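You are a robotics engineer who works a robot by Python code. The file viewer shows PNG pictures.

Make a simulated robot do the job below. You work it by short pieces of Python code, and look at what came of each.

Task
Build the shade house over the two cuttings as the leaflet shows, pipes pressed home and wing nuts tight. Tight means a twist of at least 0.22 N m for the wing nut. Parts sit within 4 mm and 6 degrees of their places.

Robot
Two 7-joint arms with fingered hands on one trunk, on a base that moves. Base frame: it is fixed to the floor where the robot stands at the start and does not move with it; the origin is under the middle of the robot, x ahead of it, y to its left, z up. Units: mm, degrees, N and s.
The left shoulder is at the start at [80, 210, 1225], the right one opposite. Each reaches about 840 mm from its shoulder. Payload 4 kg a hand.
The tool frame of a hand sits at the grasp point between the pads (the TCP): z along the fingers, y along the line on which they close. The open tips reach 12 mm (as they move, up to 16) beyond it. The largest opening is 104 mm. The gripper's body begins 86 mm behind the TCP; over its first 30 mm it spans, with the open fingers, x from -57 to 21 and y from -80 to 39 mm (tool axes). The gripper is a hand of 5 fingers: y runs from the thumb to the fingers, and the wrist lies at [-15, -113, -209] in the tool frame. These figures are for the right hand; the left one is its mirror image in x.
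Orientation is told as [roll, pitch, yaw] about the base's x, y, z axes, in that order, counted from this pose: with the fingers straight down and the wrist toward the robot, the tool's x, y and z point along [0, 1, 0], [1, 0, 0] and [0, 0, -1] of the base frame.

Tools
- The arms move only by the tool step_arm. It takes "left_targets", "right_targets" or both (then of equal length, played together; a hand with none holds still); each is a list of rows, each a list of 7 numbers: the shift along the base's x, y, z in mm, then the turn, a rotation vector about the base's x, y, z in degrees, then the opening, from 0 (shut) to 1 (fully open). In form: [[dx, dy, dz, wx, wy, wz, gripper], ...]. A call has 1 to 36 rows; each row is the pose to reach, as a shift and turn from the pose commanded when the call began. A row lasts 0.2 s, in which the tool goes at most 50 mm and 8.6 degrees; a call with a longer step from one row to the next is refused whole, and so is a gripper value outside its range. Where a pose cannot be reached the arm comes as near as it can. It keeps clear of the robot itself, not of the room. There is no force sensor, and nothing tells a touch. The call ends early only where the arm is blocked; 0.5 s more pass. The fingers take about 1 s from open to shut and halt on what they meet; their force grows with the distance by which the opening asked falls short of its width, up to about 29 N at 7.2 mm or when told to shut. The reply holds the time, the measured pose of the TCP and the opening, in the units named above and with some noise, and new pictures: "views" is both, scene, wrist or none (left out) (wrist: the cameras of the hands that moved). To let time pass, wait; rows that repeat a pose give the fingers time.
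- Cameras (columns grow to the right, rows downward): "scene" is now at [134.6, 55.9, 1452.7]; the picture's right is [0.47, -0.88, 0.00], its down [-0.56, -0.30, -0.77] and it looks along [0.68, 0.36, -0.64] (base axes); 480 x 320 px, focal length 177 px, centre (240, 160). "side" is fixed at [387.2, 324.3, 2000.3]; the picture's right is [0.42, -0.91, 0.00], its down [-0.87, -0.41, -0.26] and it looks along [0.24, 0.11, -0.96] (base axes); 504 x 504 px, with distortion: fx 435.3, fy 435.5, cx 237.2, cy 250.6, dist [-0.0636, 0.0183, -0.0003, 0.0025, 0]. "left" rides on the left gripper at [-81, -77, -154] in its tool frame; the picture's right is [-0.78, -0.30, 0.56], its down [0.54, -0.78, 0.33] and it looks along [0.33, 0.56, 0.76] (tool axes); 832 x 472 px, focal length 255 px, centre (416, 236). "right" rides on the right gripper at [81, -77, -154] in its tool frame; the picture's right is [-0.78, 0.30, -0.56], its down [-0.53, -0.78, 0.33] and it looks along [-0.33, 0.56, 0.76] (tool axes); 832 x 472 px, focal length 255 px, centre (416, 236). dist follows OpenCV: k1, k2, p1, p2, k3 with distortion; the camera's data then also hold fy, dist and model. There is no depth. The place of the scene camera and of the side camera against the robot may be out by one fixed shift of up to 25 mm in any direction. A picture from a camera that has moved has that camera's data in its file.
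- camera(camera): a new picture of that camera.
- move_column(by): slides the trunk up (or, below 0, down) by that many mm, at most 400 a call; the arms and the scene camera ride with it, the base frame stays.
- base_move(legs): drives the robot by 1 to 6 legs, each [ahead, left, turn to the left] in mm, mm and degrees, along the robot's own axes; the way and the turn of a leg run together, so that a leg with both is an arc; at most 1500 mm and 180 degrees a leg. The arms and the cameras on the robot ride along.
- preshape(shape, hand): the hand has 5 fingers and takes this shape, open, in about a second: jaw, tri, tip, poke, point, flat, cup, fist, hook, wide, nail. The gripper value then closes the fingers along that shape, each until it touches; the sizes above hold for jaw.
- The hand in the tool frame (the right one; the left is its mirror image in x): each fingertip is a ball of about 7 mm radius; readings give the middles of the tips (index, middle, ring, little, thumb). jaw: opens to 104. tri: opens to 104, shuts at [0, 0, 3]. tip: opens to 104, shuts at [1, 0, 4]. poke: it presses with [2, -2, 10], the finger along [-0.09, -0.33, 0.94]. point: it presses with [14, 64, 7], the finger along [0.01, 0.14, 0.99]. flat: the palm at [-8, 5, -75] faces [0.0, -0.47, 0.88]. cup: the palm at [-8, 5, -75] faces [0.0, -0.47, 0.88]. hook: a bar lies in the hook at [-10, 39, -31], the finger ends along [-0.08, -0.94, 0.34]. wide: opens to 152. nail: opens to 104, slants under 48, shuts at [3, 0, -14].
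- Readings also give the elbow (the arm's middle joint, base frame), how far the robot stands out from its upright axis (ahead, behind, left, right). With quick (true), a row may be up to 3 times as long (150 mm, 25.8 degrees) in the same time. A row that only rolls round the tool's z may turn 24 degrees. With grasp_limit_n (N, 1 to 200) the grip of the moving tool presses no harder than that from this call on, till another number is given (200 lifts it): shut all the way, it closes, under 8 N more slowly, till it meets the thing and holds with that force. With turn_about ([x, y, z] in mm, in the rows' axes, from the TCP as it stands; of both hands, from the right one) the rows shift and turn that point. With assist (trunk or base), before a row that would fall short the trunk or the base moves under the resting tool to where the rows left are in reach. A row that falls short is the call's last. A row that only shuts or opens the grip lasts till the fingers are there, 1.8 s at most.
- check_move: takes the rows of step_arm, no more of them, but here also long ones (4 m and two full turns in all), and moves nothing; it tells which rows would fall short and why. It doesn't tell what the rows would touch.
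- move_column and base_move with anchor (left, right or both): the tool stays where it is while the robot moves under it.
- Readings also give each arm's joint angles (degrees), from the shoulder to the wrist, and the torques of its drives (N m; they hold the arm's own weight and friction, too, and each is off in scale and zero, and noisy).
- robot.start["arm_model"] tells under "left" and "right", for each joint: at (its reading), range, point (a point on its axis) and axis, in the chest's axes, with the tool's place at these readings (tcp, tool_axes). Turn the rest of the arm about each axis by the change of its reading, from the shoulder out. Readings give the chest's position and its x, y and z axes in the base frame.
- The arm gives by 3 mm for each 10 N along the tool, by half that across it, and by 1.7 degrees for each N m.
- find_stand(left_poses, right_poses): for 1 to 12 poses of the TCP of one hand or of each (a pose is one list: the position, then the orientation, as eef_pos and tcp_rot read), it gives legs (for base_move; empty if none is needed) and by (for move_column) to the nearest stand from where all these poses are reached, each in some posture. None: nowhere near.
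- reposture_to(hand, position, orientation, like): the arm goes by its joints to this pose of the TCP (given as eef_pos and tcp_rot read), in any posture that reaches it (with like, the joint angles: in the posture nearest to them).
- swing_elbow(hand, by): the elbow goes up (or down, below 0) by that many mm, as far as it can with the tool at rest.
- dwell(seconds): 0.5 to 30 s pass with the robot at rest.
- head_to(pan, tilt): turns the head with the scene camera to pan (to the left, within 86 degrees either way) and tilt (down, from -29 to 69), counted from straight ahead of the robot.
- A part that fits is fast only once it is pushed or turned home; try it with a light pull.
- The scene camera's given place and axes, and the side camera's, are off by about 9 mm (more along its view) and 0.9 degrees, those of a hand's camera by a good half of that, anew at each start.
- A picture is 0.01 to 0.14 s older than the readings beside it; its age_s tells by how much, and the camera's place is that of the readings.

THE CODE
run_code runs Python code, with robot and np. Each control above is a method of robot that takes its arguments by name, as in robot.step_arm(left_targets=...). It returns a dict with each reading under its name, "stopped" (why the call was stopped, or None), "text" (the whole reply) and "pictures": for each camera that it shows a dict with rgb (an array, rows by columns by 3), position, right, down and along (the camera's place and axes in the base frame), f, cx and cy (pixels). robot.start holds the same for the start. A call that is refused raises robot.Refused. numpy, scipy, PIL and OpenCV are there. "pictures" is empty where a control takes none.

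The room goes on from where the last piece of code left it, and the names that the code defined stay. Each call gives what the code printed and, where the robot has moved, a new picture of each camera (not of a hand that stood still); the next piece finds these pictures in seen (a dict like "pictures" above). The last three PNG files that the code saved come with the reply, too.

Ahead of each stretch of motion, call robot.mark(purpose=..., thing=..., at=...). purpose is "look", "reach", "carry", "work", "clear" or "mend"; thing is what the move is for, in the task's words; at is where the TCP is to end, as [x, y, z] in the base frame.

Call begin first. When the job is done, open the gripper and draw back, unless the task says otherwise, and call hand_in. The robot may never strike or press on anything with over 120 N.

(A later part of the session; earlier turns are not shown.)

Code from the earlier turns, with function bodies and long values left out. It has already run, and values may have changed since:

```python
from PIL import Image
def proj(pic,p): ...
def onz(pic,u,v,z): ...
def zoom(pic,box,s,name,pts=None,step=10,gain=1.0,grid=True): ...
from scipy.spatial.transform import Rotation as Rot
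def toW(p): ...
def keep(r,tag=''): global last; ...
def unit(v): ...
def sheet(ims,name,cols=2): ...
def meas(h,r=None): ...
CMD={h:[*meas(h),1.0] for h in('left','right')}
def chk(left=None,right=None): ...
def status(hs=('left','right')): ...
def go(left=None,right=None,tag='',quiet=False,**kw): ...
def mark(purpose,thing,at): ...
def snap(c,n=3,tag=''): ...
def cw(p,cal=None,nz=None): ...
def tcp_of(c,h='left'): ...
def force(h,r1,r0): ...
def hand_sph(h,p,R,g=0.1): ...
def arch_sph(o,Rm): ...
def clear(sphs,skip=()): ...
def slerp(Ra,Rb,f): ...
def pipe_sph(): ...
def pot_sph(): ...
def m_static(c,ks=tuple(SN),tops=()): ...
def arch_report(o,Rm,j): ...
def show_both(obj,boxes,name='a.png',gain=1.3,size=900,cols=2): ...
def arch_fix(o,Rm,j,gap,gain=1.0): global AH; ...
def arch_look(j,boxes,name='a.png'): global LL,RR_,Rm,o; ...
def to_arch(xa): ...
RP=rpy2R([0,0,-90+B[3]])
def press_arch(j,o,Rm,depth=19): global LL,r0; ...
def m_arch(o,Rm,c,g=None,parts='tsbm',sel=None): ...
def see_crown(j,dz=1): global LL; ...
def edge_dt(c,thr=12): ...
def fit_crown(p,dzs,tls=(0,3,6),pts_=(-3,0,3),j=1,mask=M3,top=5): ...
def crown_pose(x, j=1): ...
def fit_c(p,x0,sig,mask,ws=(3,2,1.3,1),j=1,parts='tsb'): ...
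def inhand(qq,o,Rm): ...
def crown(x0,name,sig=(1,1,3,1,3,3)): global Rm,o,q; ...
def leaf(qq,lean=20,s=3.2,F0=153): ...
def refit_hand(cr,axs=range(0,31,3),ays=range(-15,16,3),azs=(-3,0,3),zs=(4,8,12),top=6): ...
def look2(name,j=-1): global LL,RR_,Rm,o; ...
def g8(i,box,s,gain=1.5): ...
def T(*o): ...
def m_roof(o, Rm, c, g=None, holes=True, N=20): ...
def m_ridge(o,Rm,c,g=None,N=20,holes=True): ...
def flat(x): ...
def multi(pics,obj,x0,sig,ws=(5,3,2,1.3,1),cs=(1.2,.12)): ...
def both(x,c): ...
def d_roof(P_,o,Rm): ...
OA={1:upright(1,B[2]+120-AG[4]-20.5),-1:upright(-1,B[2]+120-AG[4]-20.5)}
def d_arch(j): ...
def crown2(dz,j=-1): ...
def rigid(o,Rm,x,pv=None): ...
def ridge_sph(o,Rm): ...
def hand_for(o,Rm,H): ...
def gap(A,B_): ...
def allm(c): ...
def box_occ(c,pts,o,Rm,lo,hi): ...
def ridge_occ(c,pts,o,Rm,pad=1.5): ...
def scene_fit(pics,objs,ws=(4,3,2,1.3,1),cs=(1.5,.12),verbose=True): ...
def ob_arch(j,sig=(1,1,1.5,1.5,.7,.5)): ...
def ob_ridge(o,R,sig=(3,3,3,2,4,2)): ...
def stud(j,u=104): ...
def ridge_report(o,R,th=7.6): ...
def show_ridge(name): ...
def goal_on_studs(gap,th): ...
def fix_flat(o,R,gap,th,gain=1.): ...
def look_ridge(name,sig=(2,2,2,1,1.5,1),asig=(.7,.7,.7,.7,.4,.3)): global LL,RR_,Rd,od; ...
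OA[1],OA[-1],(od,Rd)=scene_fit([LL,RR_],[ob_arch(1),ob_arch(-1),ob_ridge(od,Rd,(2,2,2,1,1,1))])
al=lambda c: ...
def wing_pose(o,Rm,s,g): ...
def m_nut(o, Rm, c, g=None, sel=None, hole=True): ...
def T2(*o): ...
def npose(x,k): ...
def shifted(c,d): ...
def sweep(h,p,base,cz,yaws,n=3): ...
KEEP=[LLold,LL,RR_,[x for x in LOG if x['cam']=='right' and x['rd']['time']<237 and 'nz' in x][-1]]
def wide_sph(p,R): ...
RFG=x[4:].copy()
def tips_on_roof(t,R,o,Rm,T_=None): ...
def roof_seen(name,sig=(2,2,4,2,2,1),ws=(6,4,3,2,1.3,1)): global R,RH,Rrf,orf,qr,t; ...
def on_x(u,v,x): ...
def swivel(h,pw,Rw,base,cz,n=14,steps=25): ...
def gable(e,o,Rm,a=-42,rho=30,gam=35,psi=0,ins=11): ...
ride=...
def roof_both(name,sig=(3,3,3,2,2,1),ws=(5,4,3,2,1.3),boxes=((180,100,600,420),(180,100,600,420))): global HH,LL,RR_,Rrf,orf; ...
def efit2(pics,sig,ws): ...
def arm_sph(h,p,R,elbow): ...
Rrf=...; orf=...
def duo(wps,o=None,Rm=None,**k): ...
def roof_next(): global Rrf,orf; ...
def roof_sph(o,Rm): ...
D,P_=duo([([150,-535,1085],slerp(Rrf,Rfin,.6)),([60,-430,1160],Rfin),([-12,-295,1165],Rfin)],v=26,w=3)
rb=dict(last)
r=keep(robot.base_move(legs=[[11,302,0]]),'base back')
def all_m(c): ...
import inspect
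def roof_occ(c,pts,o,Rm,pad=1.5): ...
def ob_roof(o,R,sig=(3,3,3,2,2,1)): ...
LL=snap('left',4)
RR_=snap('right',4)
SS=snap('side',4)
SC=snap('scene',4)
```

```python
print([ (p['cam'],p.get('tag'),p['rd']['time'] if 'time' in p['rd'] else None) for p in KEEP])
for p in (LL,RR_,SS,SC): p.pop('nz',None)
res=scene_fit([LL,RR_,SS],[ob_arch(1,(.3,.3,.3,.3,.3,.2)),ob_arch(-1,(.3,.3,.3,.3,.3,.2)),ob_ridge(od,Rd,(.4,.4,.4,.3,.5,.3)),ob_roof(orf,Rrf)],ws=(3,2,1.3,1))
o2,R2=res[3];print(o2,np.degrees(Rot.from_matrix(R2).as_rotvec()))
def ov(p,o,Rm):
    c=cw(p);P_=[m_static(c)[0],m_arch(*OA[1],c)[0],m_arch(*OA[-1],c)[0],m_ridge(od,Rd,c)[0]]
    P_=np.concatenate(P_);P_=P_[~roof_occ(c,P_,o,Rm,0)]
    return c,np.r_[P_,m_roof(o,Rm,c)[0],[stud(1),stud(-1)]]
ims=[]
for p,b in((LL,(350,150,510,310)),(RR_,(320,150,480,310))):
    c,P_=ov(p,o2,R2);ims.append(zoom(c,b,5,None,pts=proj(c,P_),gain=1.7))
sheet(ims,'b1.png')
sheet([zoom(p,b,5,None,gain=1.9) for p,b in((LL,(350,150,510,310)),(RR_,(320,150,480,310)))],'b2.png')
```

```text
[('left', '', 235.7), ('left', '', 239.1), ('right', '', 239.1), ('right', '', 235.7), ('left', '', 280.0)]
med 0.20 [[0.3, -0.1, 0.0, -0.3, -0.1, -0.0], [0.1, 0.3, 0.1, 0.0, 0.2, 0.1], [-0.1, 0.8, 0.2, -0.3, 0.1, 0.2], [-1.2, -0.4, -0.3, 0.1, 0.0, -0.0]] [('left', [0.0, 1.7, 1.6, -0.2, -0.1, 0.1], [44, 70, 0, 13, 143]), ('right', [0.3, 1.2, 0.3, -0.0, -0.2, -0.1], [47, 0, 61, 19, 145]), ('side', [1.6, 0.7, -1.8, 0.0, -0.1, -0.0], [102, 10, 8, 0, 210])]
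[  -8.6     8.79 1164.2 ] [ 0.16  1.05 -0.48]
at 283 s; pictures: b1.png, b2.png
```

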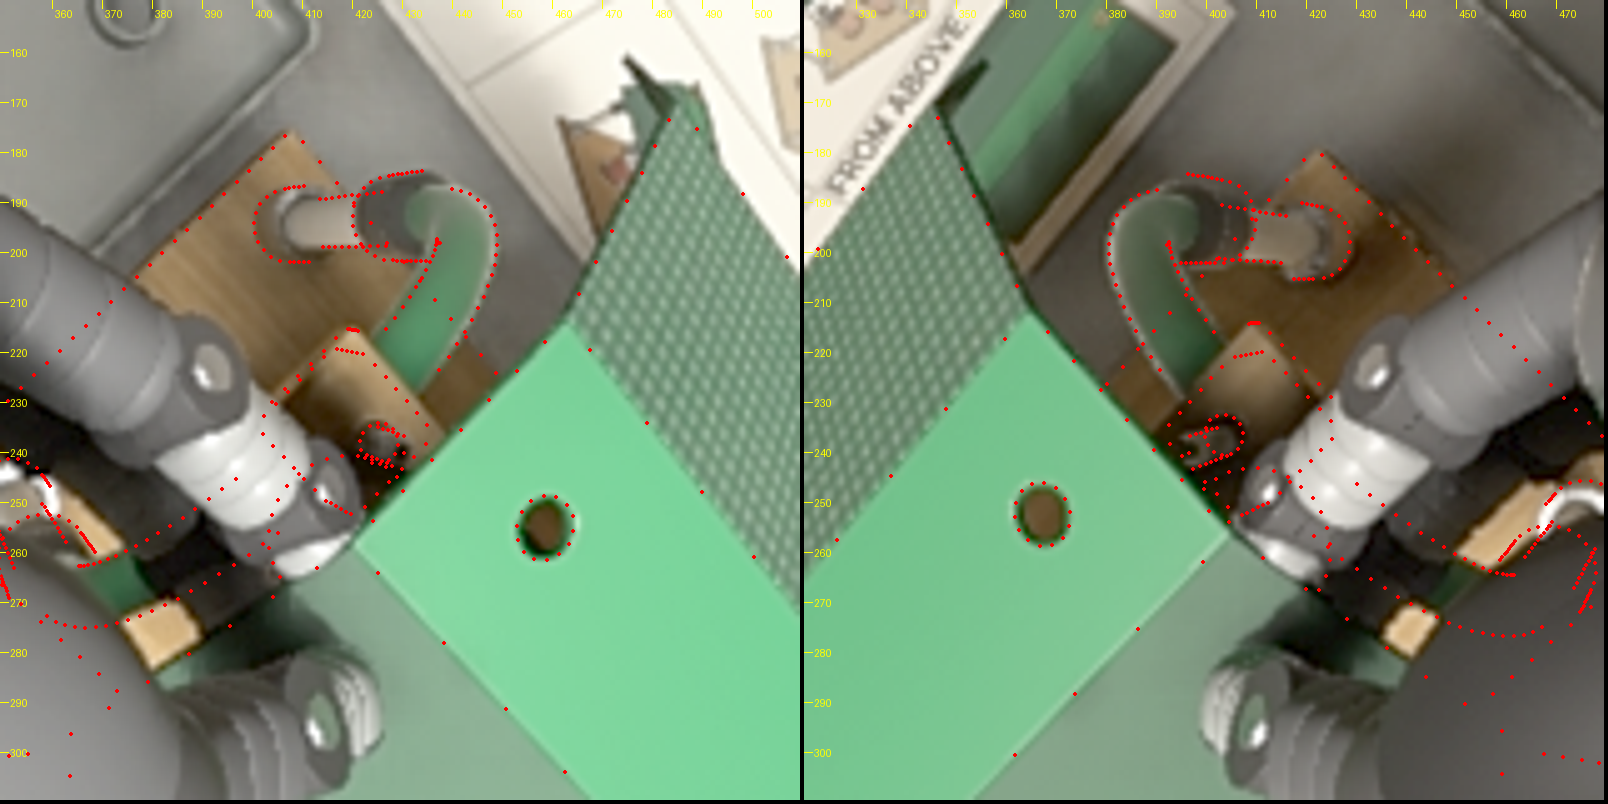

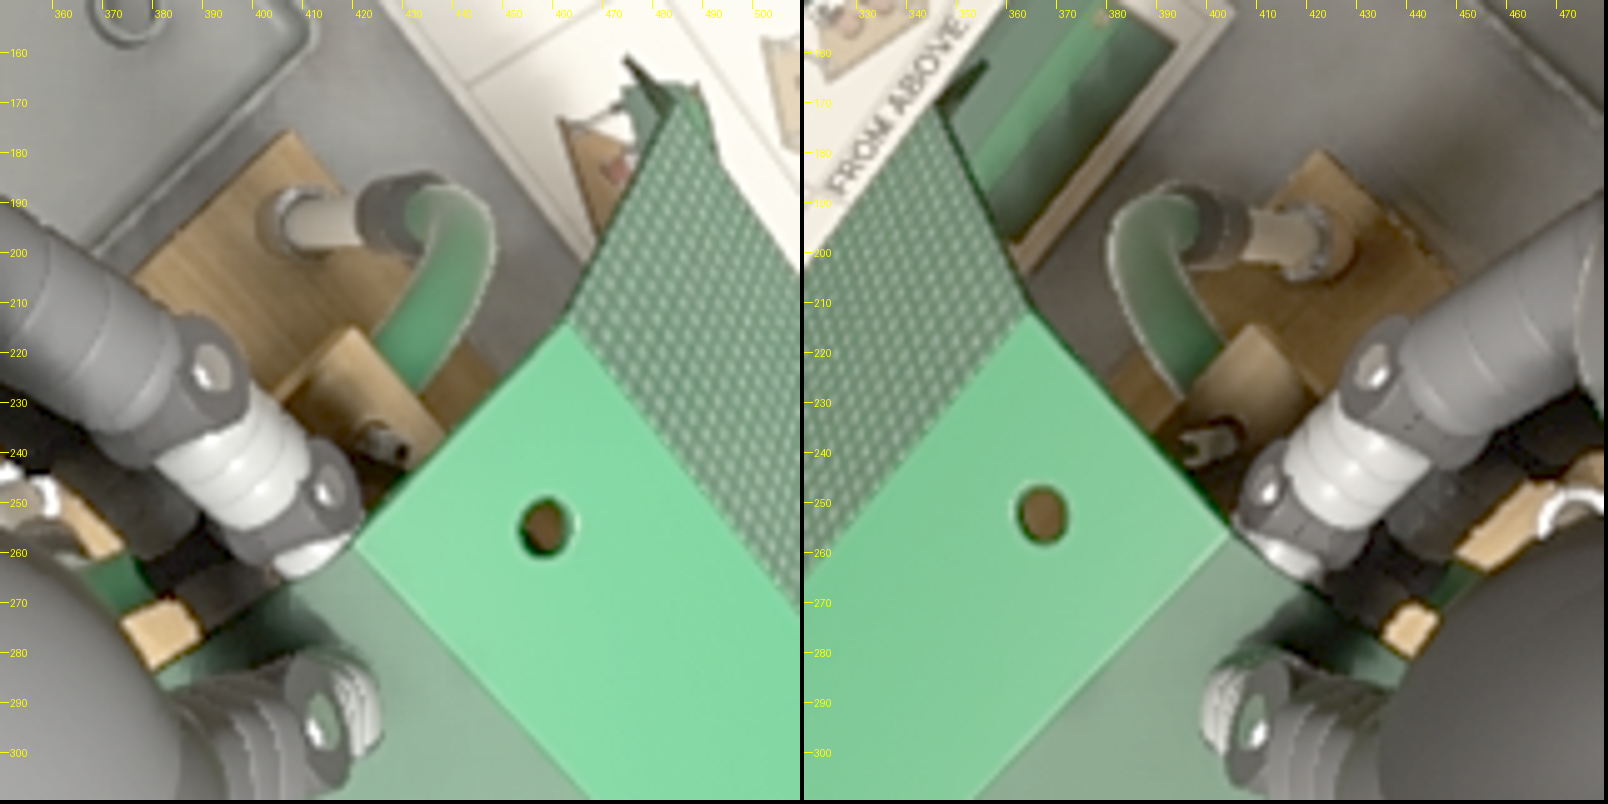

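```python
orf,Rrf=o2,R2
for h,q_ in(('left',LL),('right',RR_)):
    t,R=meas(h);HH[h]=(R.T@(orf-t),R.T@Rrf)
og,Rg=goal_on_studs(4,2);print(og)
D,P_=duo([(og,Rg,0.)],v=18,w=3)
for h in D: D[h]=D[h]+[D[h][-1]]*2
print(len(P_))
mark('carry','roof',D['left'][-1][0])
r0=dict(last)
r=go(**D,tag='roof4')
roof_next();print(orf,np.degrees(Rot.from_matrix(Rrf).as_rotvec()))
LL=snap('left',4);RR_=snap('right',4);SS=snap('side',4)
res=scene_fit([LL,RR_,SS],[ob_arch(1,(.3,.3,.3,.3,.3,.2)),ob_arch(-1,(.3,.3,.3,.3,.3,.2)),ob_ridge(od,Rd,(.4,.4,.4,.3,.5,.3)),ob_roof(orf,Rrf)],ws=(4,3,2,1.3,1))
o2,R2=res[3];print(o2,np.degrees(Rot.from_matrix(R2).as_rotvec()))
ims=[]
BX=((LL,(350,150,510,310)),(RR_,(320,150,480,310)))
for p,b in BX:
    c,P_=ov(p,o2,R2);ims.append(zoom(c,b,5,None,pts=proj(c,P_),gain=1.7))
sheet(ims,'a1.png')
sheet([zoom(p,b,5,None,gain=1.9) for p,b in BX],'a2.png')
```

```text
[  -5.27    8.59 1110.18]
5
left at [ -39.85  145.29 1099.9 ] off [ 3.08 -1.55  2.32] rot off [-0.29  0.4  -0.06] open 2.0 q [66, 46, -47, 102, 62, -98, 90]
right at [ -41.34 -123.99 1100.7 ] off [ 2.12 -0.68  1.96] rot off [-0.1   0.51  0.41] open 5.3 q [-77, 83, 90, 112, -50, -78, 46]
[  -5.75    8.82 1109.68] [ 0.01  0.   -0.33]
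med 0.18 [[0.3, 0.1, -0.0, -0.6, -0.1, -0.0], [0.1, 0.2, 0.1, -0.3, -0.3, 0.1], [-0.4, -0.6, 0.4, 0.3, -0.0, -0.1], [0.7, -0.6, 0.4, -0.4, 0.5, -0.0]] [('left', [0.3, 2.0, 3.0, -0.3, -0.1, 0.1], [44, 53, 0, 11, 145]), ('right', [1.0, 0.2, 0.1, -0.0, -0.1, -0.1], [42, 0, 44, 7, 143]), ('side', [-0.0, -0.0, -2.1, -0.0, -0.0, -0.1], [77, 0, 0, 0, 209])]
[  -5.01    8.18 1110.07] [-0.39  0.52 -0.36]
at 284 s; pictures: scene, right, left, side, a1.png, a2.png
```

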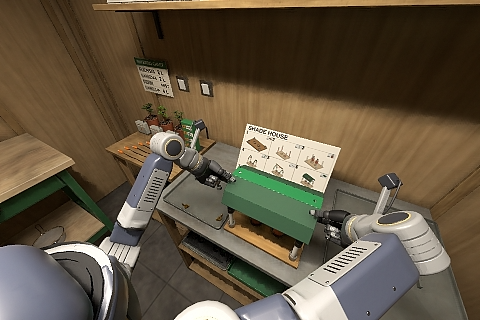

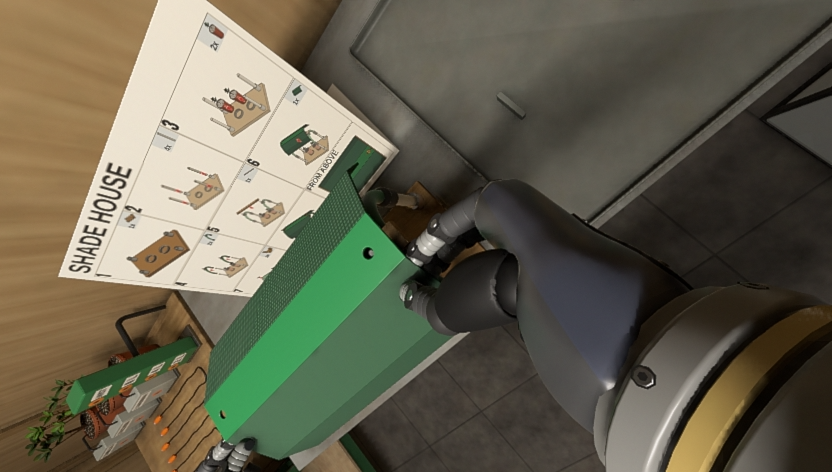

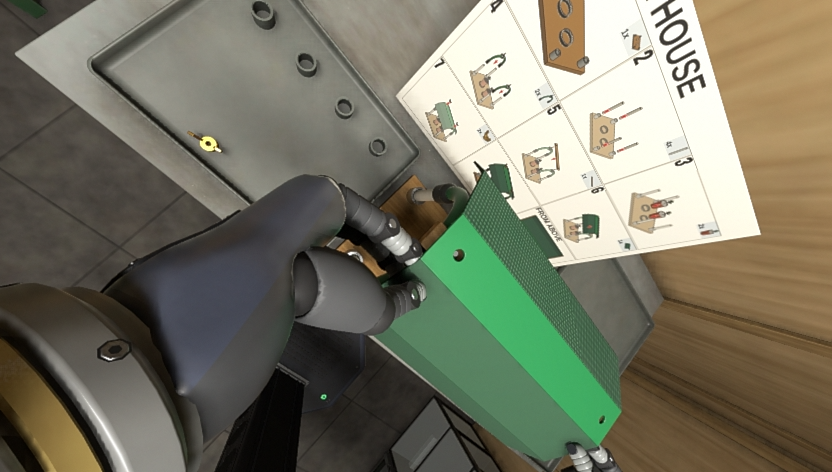

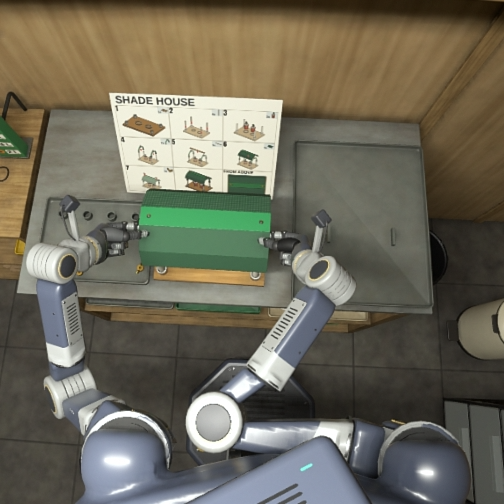

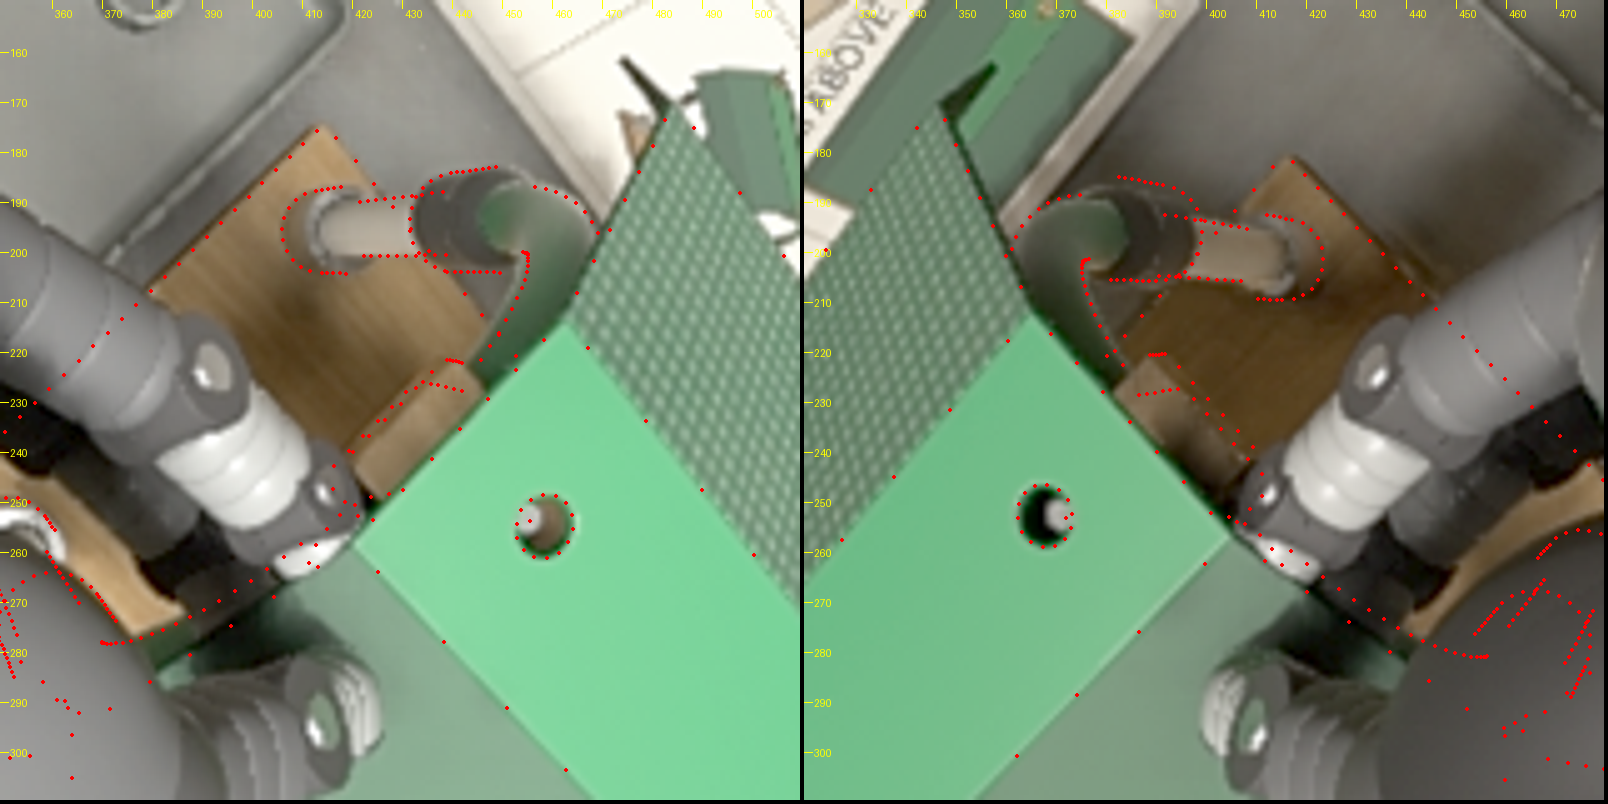

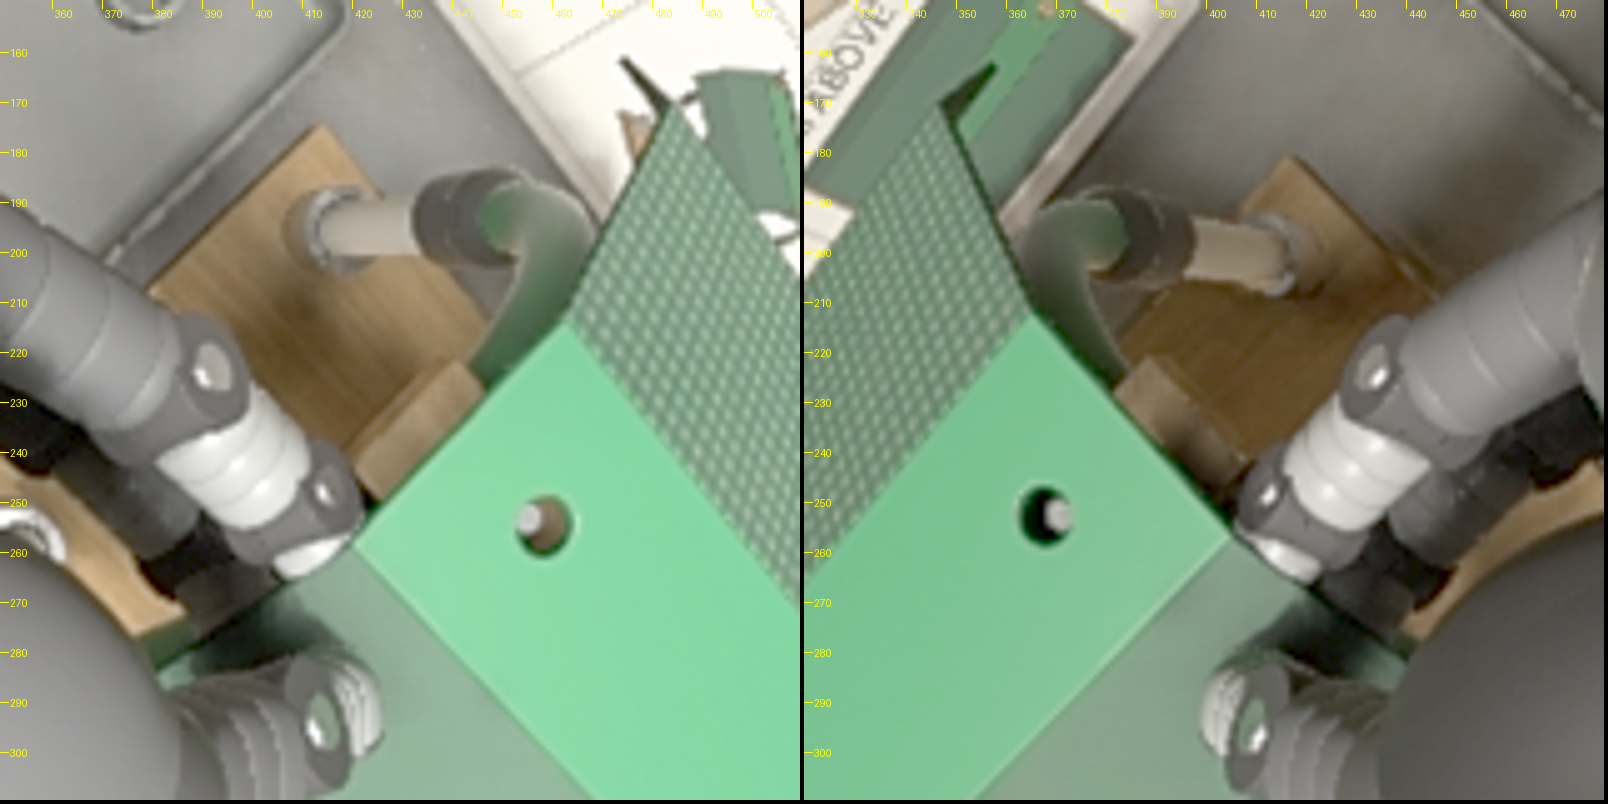

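```python
sheet([zoom(LL,(445,242,472,268),28,None,step=2,gain=1.6),zoom(RR_,(354,240,381,266),28,None,step=2,gain=1.6)],'b1.png')
for p,j,uv in((LL,1,(454.8,253.2)),(RR_,-1,(369.9,252.4))):
    c=cw(p);print(proj(c,np.array([stud(j)])),'hole',o2+R2@[0,j*RFG[6],0],'stud',stud(j),'seen',onz(c,uv,stud(j)[2]) if True else None)
```

```text
Traceback (most recent call last):
  File "code169", line 3, in <module>
    c=cw(p);print(proj(c,np.array([stud(j)])),'hole',o2+R2@[0,j*RFG[6],0],'stud',stud(j),'seen',onz(c,uv,stud(j)[2]) if True else None)
                                                                                                ~~~^^^^^^^^^^^^^^^^^
TypeError: onz() missing 1 required positional argument: 'z'
at 284 s; pictures: b1.png
```

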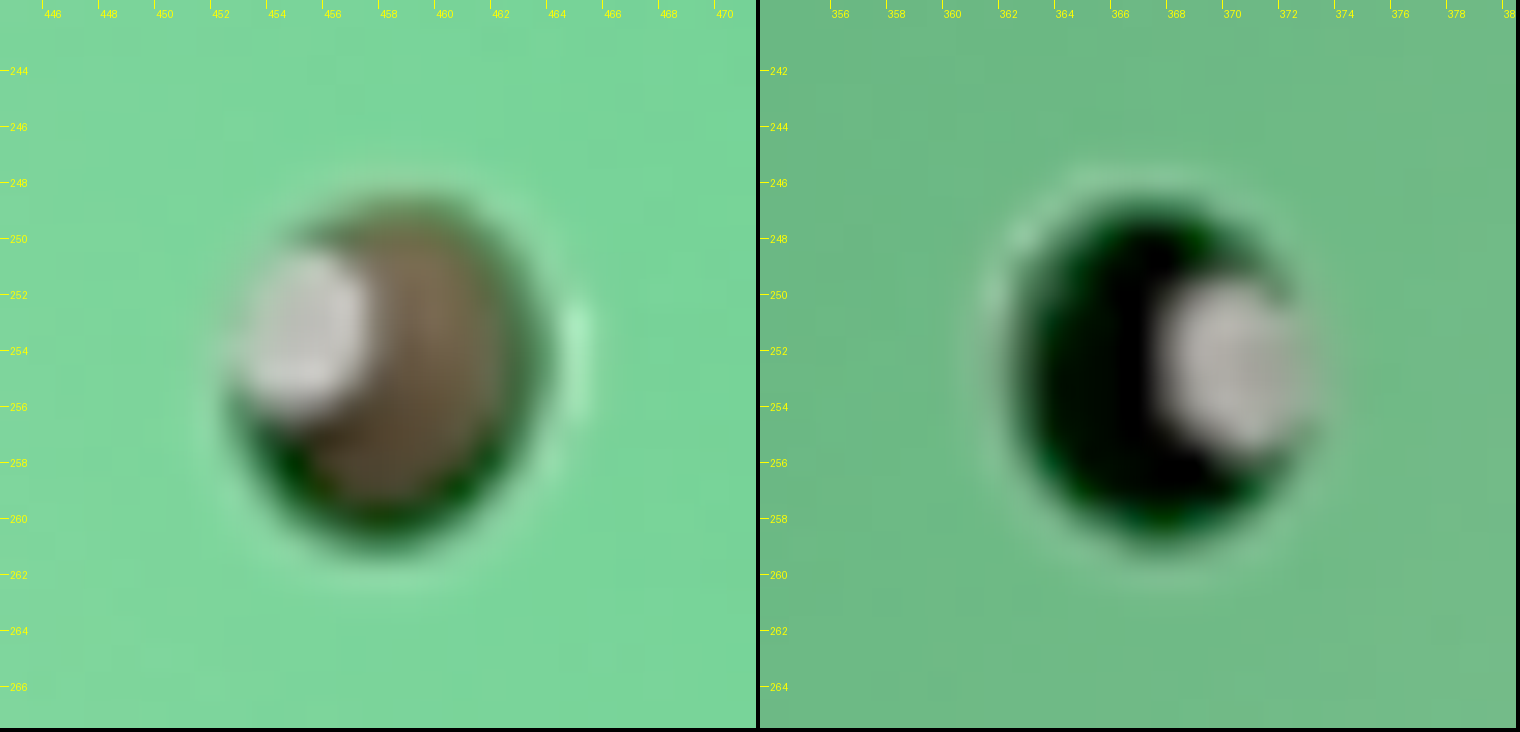

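```python
for p,j,uv in((LL,1,(455.0,253.4)),(RR_,-1,(370.5,252.6))):
    c=cw(p);print(proj(c,np.array([stud(j)])),'hole',o2+R2@[0,j*RFG[6],0],'stud',stud(j),'seen',onz(c,*uv,stud(j)[2]),onz(c,*uv,stud(j)[2]+1),'cam',c['position'])
```

```text
[[455.51 253.63]] hole [  -4.22  133.44 1109.22] stud [  -4.05  133.08 1104.11] seen [  -4.23  133.51 1104.11] [  -4.47  134.06 1105.11] cam [ -44.01  222.05 1266.79]
[[371.88 253.15]] hole [  -5.79 -117.09 1110.92] stud [  -6.5  -115.9  1104.25] seen [  -5.41 -115.33 1104.25] [  -5.7  -115.87 1105.25] cam [ -53.78 -204.77 1271.88]
at 284 s; pictures: none, as the robot has not moved
```

```python
orf,Rrf=o2,R2
for h in('left','right'):
    t,R=meas(h);HH[h]=(R.T@(orf-t),R.T@Rrf)
Rg=Rot.from_euler('z',-.32,degrees=True).as_matrix()
D,P_=duo([(np.array([-5.0,8.9,1106.]),Rg,0.),(np.array([-5.0,8.9,1093.]),Rg,0.)],v=4.5,w=3)
for h in D: D[h]=D[h]+[D[h][-1]]*1
print(len(P_))
mark('carry','roof',D['left'][-1][0])
r0=dict(last)
r=go(**D,tag='roofdown')
print([force(h,last,r0) for h in D])
roof_next();print(orf,np.degrees(Rot.from_matrix(Rrf).as_rotvec()))
def look3(a,b,ws=(4,3,2,1.3,1)):
    global LL,RR_,SS,o2,R2
    LL=snap('left',4);RR_=snap('right',4);SS=snap('side',4)
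    res=scene_fit([LL,RR_,SS],[ob_arch(1,(.3,.3,.3,.3,.3,.2)),ob_arch(-1,(.3,.3,.3,.3,.3,.2)),ob_ridge(od,Rd,(.4,.4,.4,.3,.5,.3)),ob_roof(orf,Rrf)],ws=ws)
    o2,R2=res[3];print(o2,np.degrees(Rot.from_matrix(R2).as_rotvec()))
    ims=[]
    BX=((LL,(350,150,510,310)),(RR_,(320,150,480,310)))
    for p,bx in BX:
        c,P_=ov(p,o2,R2);ims.append(zoom(c,bx,5,None,pts=proj(c,P_),gain=1.7))
    sheet(ims,a)
    sheet([zoom(p,bx,5,None,gain=1.9) for p,bx in BX],b)
look3('a1.png','a2.png')
```

```text
6
left at [ -38.1   148.24 1083.8 ] off [4.81 0.63 2.69] rot off [-0.3   0.27 -0.22] open 1.4 q [67, 43, -48, 102, 60, -96, 88]
right at [ -42.96 -122.67 1081.9 ] off [ 0.29 -0.14  1.47] rot off [-0.2   0.52 -0.28] open 5.6 q [-78, 81, 93, 112, -46, -76, 46]
[array([ 0.46, -1.09, -0.81]), array([-0.46,  0.16,  0.48])]
[  -4.43   10.01 1092.86] [-0.06 -0.06 -0.75]
med 0.17 [[0.2, -0.3, 0.1, 0.1, -0.0, -0.1], [-0.3, 0.4, -0.1, 0.4, 0.2, 0.3], [-0.0, 0.6, 0.1, -0.1, -0.0, -0.1], [-0.7, -1.0, 0.3, 0.5, 0.9, 0.2]] [('left', [1.6, 2.1, 2.0, -0.2, -0.1, -0.0], [47, 33, 8, 5, 140]), ('right', [0.5, 0.4, -0.5, -0.1, -0.2, -0.1], [46, 6, 45, 5, 142]), ('side', [-0.3, 0.6, -2.5, 0.0, -0.0, -0.2], [69, 10, 10, 16, 199])]
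[  -5.16    9.   1093.19] [ 0.41  0.8  -0.51]
at 286 s; pictures: scene, right, left, side, a1.png, a2.png
```

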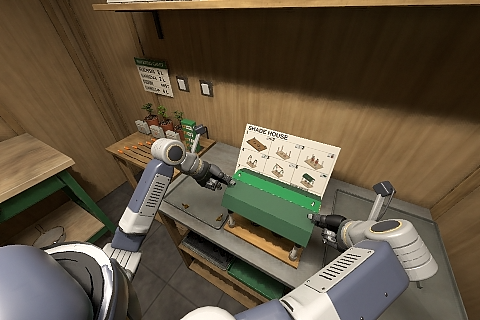

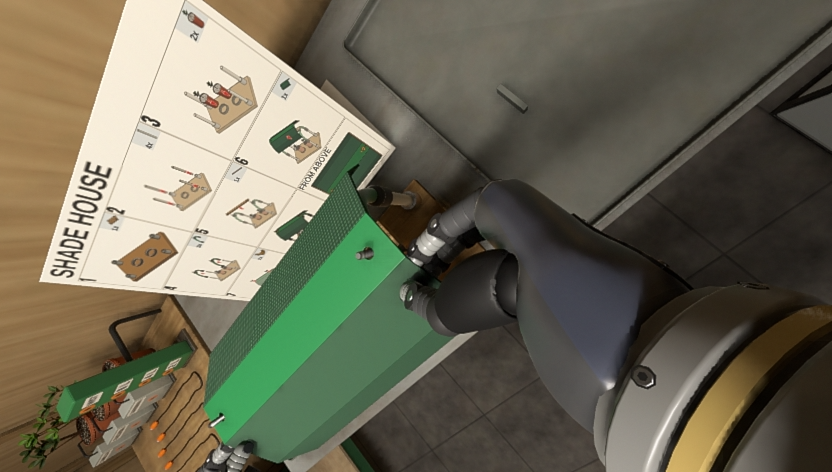

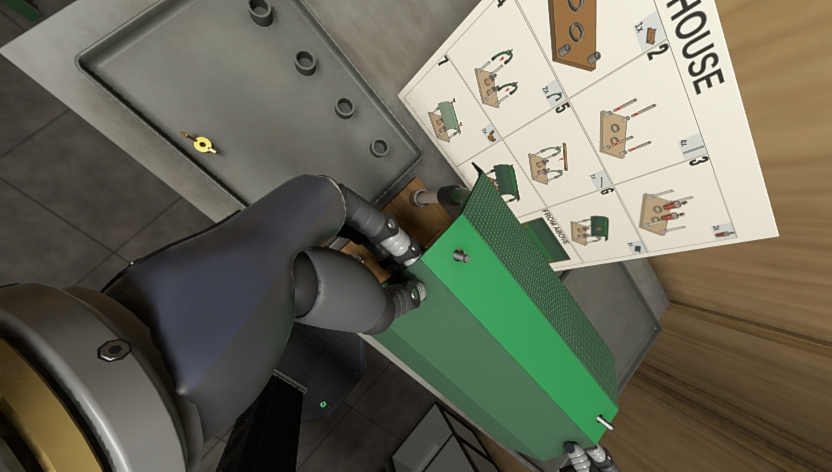

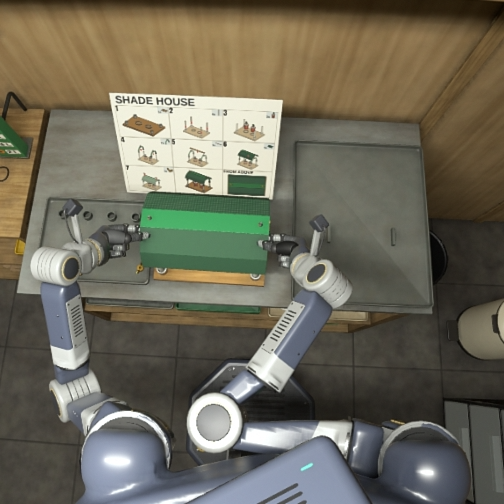

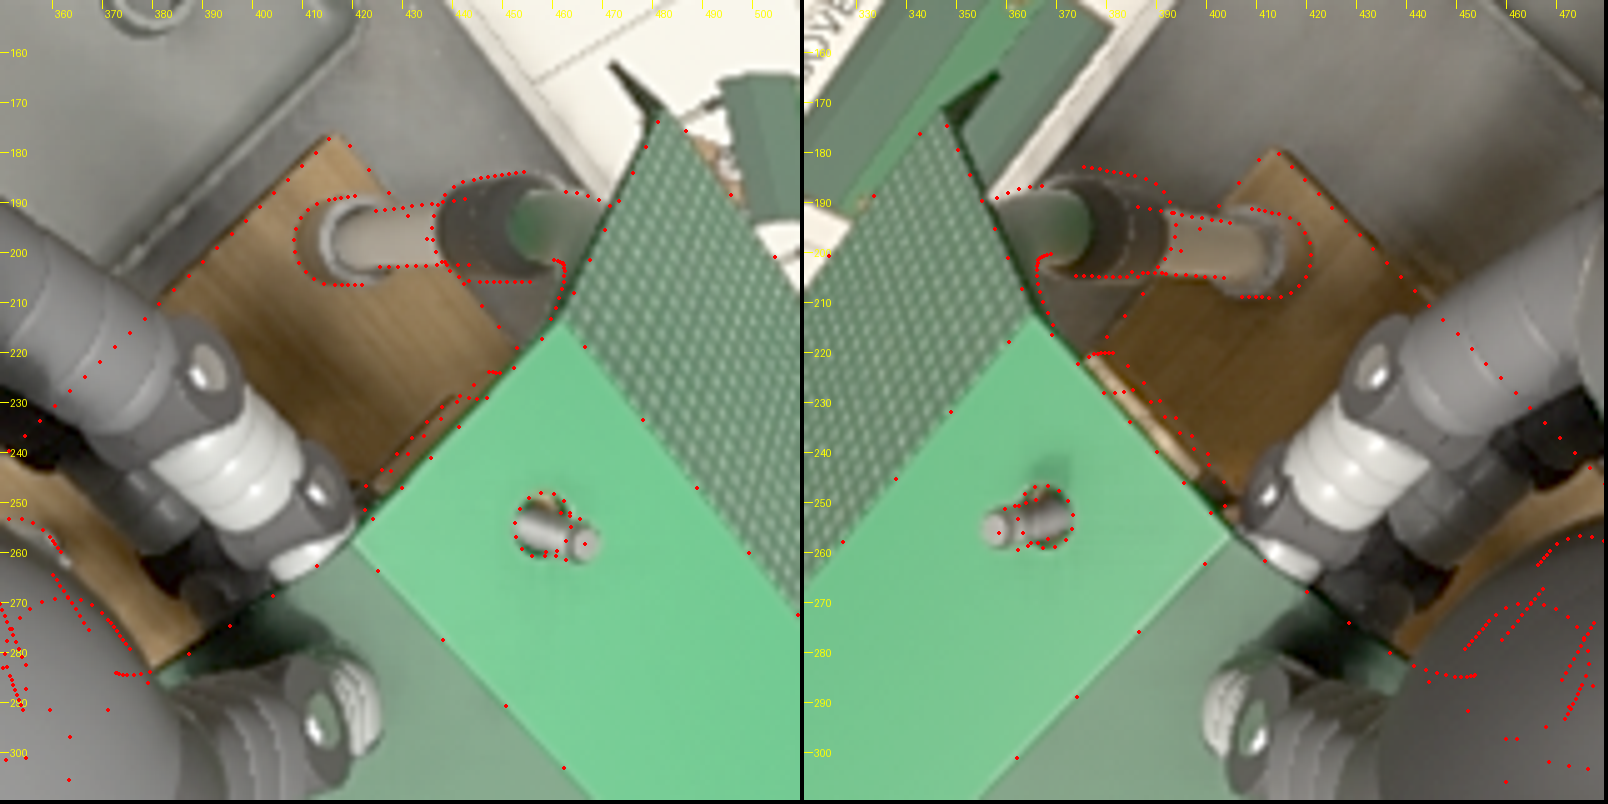

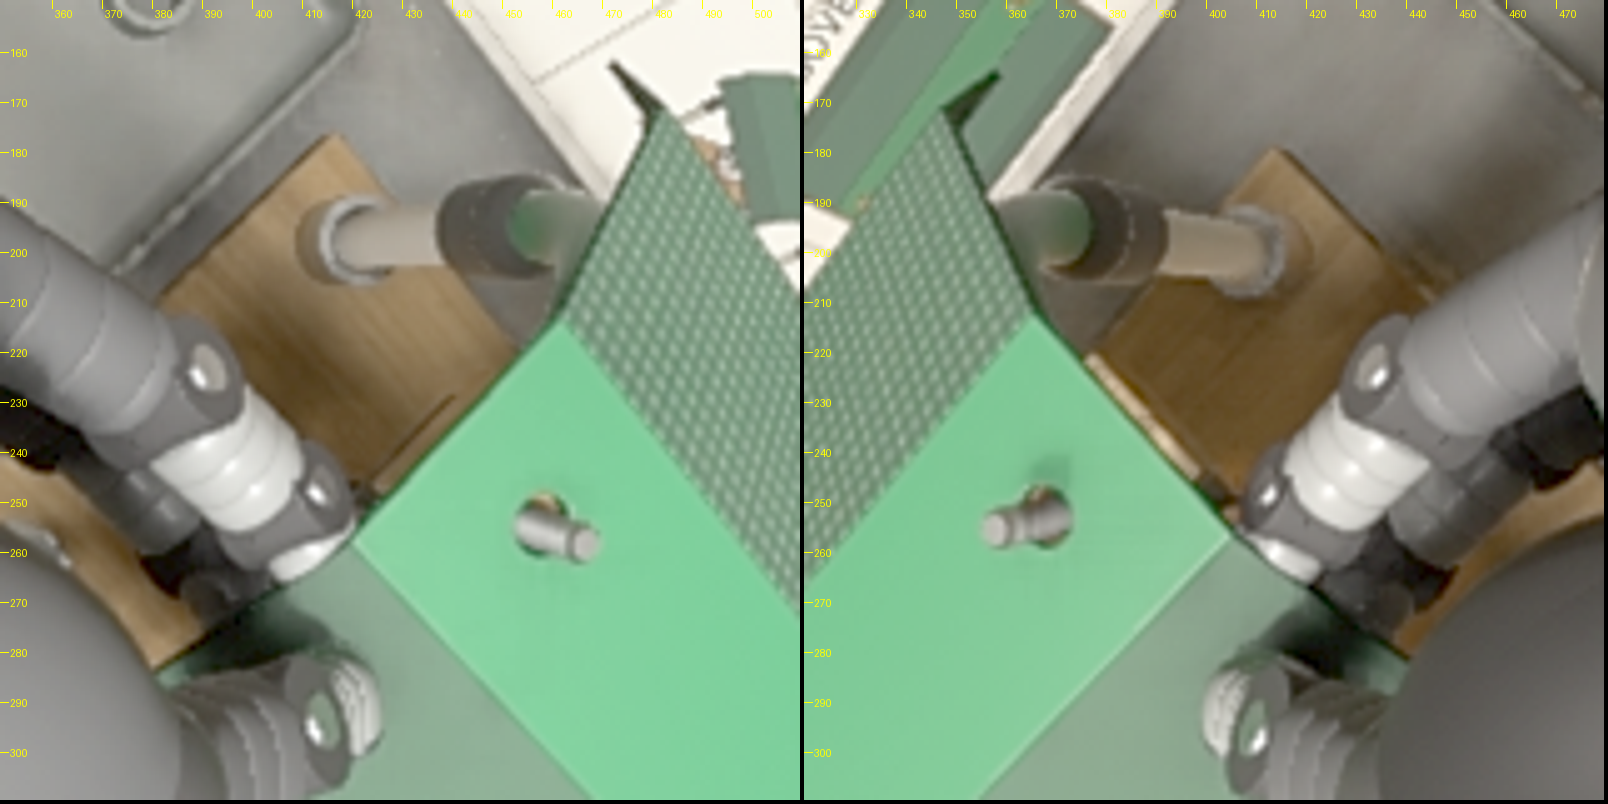

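```python
orf,Rrf=o2,R2
for h,q_,j in(('left',LL,1),('right',RR_,-1)):
    t,R=tcp_of(cw(q_),h);T_=np.array(last[h+'_fingertips']);print(h,t,'\n',R.round(2),T_)
    P_=T_@R.T+t;S=arch_sph(*OA[j]);print(P_.round(1),'gap to arch',(np.linalg.norm(P_[:,None]-S[None,:,:3],axis=2)-S[None,:,3]-7).min(1).round(1),'panel',d_roof(P_,orf,Rrf).round(1))
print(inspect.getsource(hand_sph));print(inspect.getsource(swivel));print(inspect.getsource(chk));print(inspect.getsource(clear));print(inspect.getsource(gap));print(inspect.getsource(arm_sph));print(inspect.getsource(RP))
print(last['text'])
```

```text
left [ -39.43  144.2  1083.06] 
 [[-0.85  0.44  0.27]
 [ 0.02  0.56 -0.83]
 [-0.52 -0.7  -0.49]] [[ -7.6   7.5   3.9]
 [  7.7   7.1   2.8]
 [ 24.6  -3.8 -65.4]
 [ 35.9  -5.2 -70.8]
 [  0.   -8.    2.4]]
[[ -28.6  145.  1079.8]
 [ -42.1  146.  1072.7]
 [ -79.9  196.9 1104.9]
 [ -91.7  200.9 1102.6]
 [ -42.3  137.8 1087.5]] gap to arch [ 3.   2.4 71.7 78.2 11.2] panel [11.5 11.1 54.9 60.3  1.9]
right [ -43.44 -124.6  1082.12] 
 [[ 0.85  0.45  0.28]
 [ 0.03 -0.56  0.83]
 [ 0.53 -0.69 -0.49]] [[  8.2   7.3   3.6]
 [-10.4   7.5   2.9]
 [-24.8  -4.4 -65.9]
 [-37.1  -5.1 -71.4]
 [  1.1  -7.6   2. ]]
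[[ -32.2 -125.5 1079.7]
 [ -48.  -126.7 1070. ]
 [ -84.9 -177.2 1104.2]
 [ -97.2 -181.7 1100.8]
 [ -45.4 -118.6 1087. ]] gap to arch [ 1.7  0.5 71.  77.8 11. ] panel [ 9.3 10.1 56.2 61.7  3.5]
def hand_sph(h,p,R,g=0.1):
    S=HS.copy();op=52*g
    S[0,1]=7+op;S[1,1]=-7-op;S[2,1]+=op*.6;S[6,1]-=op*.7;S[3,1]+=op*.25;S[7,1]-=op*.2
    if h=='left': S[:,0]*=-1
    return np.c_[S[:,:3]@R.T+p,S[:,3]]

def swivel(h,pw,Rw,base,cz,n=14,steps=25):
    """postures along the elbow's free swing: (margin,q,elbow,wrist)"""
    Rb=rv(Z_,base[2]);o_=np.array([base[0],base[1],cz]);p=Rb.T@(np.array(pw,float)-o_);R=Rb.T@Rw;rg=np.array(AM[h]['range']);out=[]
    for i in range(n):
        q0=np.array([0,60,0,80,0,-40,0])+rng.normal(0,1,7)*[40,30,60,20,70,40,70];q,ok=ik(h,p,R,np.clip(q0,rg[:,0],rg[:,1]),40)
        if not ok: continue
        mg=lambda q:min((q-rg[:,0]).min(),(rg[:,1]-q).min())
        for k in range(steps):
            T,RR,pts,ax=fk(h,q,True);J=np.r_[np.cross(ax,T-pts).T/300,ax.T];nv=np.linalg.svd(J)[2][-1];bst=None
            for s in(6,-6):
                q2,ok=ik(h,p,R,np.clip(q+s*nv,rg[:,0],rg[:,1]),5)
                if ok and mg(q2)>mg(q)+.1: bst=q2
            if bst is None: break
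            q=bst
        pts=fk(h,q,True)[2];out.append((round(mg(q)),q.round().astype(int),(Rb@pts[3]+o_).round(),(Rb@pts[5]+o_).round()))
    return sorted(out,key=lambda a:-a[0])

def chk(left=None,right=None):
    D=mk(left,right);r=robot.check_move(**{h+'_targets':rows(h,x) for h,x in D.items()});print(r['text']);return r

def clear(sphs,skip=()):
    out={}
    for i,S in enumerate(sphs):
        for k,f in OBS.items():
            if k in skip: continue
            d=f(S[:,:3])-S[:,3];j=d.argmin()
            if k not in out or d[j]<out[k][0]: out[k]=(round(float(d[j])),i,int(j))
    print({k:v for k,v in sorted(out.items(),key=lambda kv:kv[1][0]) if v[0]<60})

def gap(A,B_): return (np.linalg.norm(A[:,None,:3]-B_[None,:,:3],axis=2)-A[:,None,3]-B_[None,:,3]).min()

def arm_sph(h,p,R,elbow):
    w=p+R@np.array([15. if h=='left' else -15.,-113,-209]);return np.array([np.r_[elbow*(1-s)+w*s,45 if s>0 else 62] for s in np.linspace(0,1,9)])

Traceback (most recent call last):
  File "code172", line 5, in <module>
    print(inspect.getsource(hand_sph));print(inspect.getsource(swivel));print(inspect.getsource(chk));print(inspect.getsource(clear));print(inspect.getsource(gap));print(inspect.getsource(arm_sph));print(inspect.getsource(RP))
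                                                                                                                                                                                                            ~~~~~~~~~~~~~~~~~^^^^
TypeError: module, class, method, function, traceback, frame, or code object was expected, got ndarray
at 286 s; pictures: none, as the robot has not moved
```

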